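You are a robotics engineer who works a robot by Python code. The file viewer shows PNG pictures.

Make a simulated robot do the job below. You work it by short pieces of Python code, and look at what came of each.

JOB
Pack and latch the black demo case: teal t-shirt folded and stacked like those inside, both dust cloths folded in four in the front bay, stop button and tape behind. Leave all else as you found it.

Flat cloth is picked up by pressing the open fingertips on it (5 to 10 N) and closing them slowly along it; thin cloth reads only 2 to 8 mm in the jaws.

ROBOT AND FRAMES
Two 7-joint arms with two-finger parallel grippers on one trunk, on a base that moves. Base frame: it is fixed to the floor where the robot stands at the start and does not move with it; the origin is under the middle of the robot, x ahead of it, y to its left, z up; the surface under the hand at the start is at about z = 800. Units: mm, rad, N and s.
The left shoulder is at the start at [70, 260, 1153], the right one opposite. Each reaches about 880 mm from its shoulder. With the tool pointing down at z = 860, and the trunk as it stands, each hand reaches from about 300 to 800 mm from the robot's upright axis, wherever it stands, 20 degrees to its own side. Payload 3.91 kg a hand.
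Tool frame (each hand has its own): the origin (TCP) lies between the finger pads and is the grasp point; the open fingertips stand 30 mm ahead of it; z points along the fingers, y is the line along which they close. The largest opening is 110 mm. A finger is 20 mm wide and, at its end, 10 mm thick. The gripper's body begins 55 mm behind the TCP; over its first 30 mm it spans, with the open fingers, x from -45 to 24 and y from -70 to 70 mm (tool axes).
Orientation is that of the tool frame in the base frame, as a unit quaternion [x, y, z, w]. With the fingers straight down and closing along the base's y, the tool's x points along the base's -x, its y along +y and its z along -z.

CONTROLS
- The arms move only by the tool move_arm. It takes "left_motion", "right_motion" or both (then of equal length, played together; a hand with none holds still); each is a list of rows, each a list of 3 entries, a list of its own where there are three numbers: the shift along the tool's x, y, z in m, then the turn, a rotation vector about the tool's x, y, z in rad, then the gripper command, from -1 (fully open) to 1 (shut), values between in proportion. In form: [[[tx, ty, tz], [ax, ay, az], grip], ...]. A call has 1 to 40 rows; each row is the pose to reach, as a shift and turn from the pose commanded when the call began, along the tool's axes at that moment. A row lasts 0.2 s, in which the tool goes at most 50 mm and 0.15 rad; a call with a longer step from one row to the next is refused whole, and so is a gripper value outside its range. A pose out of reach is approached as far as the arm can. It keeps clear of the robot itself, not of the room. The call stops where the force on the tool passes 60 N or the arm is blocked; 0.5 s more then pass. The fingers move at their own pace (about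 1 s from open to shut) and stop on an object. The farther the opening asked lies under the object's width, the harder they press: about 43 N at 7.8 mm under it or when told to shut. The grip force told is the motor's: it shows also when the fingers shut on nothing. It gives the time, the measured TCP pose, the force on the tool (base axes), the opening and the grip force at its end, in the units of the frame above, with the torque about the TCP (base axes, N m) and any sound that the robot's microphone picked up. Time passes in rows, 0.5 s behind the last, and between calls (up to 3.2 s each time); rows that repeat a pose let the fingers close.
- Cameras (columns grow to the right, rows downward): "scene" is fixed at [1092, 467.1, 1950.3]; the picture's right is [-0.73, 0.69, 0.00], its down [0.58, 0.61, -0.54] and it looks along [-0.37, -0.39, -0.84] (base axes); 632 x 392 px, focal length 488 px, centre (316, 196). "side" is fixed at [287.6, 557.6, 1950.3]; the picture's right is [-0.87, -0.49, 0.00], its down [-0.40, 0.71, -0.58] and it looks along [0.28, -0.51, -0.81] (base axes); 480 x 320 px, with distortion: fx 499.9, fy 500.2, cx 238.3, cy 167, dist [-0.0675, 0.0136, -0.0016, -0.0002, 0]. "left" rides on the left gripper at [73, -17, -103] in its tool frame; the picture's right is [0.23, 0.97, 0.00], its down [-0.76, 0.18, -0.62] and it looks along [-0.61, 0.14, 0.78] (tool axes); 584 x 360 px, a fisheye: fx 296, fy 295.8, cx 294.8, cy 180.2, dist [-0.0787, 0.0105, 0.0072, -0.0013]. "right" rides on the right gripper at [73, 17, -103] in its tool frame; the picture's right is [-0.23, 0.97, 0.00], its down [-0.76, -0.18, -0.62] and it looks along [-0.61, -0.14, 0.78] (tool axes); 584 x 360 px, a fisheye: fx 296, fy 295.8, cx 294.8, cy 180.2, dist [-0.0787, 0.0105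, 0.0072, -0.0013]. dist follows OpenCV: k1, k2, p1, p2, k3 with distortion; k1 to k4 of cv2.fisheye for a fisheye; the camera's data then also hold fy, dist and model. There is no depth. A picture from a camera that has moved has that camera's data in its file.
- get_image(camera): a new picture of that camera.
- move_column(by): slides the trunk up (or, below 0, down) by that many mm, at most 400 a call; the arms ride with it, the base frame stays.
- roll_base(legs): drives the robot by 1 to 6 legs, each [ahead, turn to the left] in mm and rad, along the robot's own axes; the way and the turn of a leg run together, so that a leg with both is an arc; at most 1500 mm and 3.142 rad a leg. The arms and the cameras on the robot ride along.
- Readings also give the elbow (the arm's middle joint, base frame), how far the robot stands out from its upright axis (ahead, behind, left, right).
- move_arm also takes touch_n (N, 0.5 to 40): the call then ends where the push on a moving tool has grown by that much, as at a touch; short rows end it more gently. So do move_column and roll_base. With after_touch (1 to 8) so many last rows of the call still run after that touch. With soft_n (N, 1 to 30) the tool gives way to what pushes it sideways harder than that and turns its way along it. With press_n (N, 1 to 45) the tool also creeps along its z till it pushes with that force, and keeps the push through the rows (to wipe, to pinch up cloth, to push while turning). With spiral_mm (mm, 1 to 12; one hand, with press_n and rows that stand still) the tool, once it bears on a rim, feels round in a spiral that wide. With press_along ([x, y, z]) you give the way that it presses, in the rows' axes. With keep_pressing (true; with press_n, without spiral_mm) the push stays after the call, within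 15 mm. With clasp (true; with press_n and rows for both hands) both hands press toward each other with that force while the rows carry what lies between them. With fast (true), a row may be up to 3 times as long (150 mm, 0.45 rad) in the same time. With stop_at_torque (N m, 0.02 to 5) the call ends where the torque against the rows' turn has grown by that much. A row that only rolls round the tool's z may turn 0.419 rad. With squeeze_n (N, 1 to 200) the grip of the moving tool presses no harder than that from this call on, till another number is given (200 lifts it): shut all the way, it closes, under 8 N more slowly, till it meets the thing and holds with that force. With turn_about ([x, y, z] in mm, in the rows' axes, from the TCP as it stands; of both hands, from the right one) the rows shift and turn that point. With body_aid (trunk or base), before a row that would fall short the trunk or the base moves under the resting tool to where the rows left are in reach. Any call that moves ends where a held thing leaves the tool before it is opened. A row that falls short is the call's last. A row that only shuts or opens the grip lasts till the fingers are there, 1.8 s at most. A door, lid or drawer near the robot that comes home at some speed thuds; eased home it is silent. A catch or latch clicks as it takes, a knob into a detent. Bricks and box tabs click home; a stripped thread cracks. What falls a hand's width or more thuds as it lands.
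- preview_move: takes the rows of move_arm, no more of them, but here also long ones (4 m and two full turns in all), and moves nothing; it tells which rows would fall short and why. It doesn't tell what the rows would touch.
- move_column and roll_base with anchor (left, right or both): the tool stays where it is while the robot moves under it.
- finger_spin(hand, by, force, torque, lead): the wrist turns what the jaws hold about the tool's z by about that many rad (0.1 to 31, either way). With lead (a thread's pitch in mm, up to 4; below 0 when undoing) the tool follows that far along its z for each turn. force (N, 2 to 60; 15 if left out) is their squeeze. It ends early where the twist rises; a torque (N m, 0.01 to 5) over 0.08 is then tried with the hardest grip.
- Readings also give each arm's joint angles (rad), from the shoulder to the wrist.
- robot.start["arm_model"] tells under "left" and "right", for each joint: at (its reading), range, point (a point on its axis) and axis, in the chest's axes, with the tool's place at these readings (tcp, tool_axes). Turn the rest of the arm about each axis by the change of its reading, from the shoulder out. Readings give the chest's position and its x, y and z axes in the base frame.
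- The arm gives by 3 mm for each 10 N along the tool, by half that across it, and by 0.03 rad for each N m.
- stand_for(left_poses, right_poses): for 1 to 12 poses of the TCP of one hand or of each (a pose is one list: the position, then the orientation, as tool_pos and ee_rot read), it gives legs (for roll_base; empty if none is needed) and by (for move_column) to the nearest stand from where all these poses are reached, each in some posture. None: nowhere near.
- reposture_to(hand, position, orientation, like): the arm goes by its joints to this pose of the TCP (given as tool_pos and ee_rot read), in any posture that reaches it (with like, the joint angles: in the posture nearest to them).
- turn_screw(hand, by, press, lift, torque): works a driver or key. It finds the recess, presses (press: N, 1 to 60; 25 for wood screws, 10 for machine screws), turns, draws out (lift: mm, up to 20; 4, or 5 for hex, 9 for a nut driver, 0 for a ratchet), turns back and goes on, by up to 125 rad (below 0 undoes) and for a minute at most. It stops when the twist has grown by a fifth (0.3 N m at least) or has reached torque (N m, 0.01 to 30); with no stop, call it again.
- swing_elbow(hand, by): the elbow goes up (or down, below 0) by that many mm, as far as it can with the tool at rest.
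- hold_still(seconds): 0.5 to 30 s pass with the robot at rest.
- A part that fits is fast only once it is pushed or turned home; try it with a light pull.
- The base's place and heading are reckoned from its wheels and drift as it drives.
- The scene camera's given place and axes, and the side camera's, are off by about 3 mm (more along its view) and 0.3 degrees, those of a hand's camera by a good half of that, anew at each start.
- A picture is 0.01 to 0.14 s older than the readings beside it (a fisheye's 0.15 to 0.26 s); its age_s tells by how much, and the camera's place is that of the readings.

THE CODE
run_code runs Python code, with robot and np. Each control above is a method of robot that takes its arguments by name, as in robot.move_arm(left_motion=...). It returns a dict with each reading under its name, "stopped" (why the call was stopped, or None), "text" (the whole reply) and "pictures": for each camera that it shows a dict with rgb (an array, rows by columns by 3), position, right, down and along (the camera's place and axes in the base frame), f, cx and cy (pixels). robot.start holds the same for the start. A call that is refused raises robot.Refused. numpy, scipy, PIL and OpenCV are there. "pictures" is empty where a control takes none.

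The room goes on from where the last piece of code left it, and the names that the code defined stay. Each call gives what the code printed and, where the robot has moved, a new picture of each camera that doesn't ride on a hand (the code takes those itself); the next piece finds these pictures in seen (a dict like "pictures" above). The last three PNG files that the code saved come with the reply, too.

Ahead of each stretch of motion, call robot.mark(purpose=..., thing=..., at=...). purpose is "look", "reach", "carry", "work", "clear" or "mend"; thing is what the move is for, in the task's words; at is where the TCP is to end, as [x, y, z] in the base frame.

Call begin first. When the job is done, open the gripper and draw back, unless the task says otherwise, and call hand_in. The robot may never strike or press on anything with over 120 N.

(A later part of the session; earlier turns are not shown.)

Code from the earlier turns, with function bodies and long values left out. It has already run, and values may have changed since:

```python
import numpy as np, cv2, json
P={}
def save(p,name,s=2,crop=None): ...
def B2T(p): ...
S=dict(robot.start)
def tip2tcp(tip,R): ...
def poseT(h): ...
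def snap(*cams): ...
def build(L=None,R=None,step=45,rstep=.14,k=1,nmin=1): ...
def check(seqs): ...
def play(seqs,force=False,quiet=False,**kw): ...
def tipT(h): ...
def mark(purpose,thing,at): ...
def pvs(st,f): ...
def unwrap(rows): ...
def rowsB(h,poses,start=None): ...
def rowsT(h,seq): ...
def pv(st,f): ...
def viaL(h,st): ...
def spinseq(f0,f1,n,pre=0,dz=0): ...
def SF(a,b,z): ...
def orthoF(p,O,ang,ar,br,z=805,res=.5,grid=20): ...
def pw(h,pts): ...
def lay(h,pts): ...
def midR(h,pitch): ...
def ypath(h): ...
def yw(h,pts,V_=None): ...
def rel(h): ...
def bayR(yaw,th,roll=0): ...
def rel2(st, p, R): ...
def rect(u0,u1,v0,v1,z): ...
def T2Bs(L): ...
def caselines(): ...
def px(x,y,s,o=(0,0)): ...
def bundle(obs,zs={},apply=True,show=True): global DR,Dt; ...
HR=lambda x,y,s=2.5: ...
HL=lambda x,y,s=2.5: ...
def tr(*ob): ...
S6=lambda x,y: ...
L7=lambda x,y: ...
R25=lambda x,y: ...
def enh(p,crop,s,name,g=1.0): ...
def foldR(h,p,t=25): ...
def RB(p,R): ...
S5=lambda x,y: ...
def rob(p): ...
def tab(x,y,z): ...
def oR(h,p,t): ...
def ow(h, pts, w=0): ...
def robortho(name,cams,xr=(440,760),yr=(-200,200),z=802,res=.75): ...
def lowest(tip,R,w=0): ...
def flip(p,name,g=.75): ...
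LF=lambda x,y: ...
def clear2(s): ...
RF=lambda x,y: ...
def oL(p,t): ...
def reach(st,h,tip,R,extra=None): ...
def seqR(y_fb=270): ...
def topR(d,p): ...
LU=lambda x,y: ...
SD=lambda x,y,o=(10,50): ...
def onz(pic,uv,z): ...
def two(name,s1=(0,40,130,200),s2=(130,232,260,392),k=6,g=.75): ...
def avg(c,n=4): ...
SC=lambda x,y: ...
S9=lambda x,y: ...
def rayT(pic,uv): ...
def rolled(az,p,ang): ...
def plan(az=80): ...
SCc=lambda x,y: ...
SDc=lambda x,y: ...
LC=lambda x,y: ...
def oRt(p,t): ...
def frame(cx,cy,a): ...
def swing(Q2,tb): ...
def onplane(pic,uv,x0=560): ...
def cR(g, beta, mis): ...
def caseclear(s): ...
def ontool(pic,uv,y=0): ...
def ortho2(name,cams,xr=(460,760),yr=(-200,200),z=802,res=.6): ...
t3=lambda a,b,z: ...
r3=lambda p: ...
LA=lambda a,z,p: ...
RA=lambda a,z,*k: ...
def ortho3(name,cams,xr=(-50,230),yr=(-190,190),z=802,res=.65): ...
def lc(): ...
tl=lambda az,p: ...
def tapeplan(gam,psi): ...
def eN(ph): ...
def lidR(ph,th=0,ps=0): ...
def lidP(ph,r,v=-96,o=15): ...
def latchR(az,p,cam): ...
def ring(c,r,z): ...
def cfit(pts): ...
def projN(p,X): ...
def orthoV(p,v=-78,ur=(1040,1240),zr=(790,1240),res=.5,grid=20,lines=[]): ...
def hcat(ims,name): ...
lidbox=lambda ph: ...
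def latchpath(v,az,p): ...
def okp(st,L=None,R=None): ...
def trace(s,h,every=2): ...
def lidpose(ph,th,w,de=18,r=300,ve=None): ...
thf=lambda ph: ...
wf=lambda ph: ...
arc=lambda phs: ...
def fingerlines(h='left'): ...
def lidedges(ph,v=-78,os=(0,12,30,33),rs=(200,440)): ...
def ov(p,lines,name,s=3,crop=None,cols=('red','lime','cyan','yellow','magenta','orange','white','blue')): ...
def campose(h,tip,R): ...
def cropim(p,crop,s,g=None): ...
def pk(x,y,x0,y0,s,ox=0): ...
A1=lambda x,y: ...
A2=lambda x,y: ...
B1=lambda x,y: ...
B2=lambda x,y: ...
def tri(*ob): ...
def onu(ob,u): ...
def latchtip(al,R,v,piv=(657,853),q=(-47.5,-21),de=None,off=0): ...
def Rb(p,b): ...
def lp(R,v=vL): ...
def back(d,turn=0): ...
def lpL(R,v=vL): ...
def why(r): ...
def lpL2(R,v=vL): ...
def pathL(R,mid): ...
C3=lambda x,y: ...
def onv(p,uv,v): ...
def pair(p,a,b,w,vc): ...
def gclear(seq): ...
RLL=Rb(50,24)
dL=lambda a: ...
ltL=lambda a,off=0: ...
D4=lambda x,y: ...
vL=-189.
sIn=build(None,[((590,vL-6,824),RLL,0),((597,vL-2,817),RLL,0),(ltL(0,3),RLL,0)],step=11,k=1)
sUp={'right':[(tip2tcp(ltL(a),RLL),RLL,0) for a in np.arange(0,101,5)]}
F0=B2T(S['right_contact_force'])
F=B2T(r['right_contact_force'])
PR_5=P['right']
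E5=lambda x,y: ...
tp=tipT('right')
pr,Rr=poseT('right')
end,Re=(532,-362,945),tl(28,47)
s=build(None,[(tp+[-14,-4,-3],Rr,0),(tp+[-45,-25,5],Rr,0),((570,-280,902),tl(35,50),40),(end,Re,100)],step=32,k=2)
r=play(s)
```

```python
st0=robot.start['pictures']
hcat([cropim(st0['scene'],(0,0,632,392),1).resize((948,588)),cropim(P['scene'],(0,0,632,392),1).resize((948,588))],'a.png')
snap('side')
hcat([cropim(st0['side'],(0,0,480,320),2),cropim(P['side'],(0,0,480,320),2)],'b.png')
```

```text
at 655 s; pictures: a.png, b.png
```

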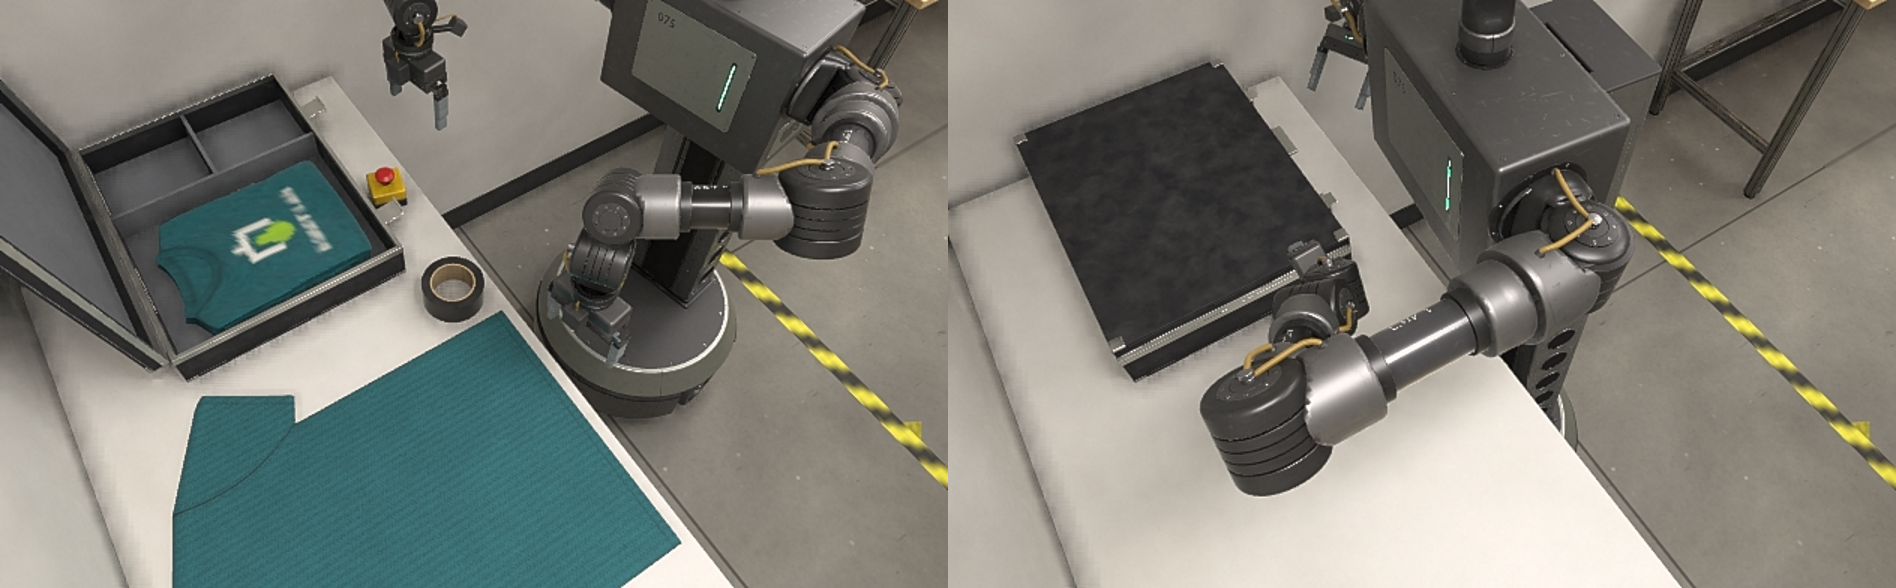

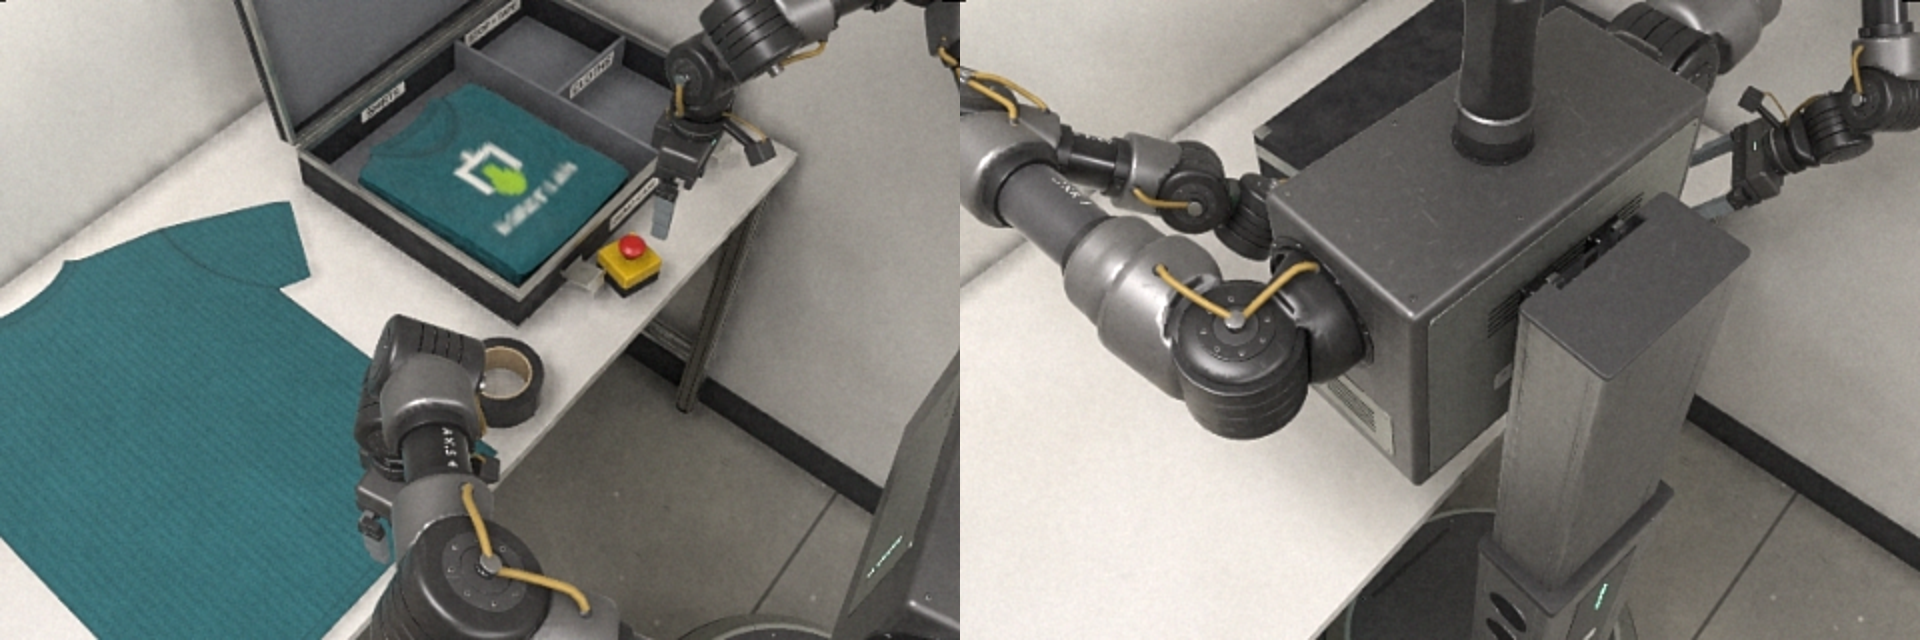

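Request:
hand_in()

```text
Handed in.
```

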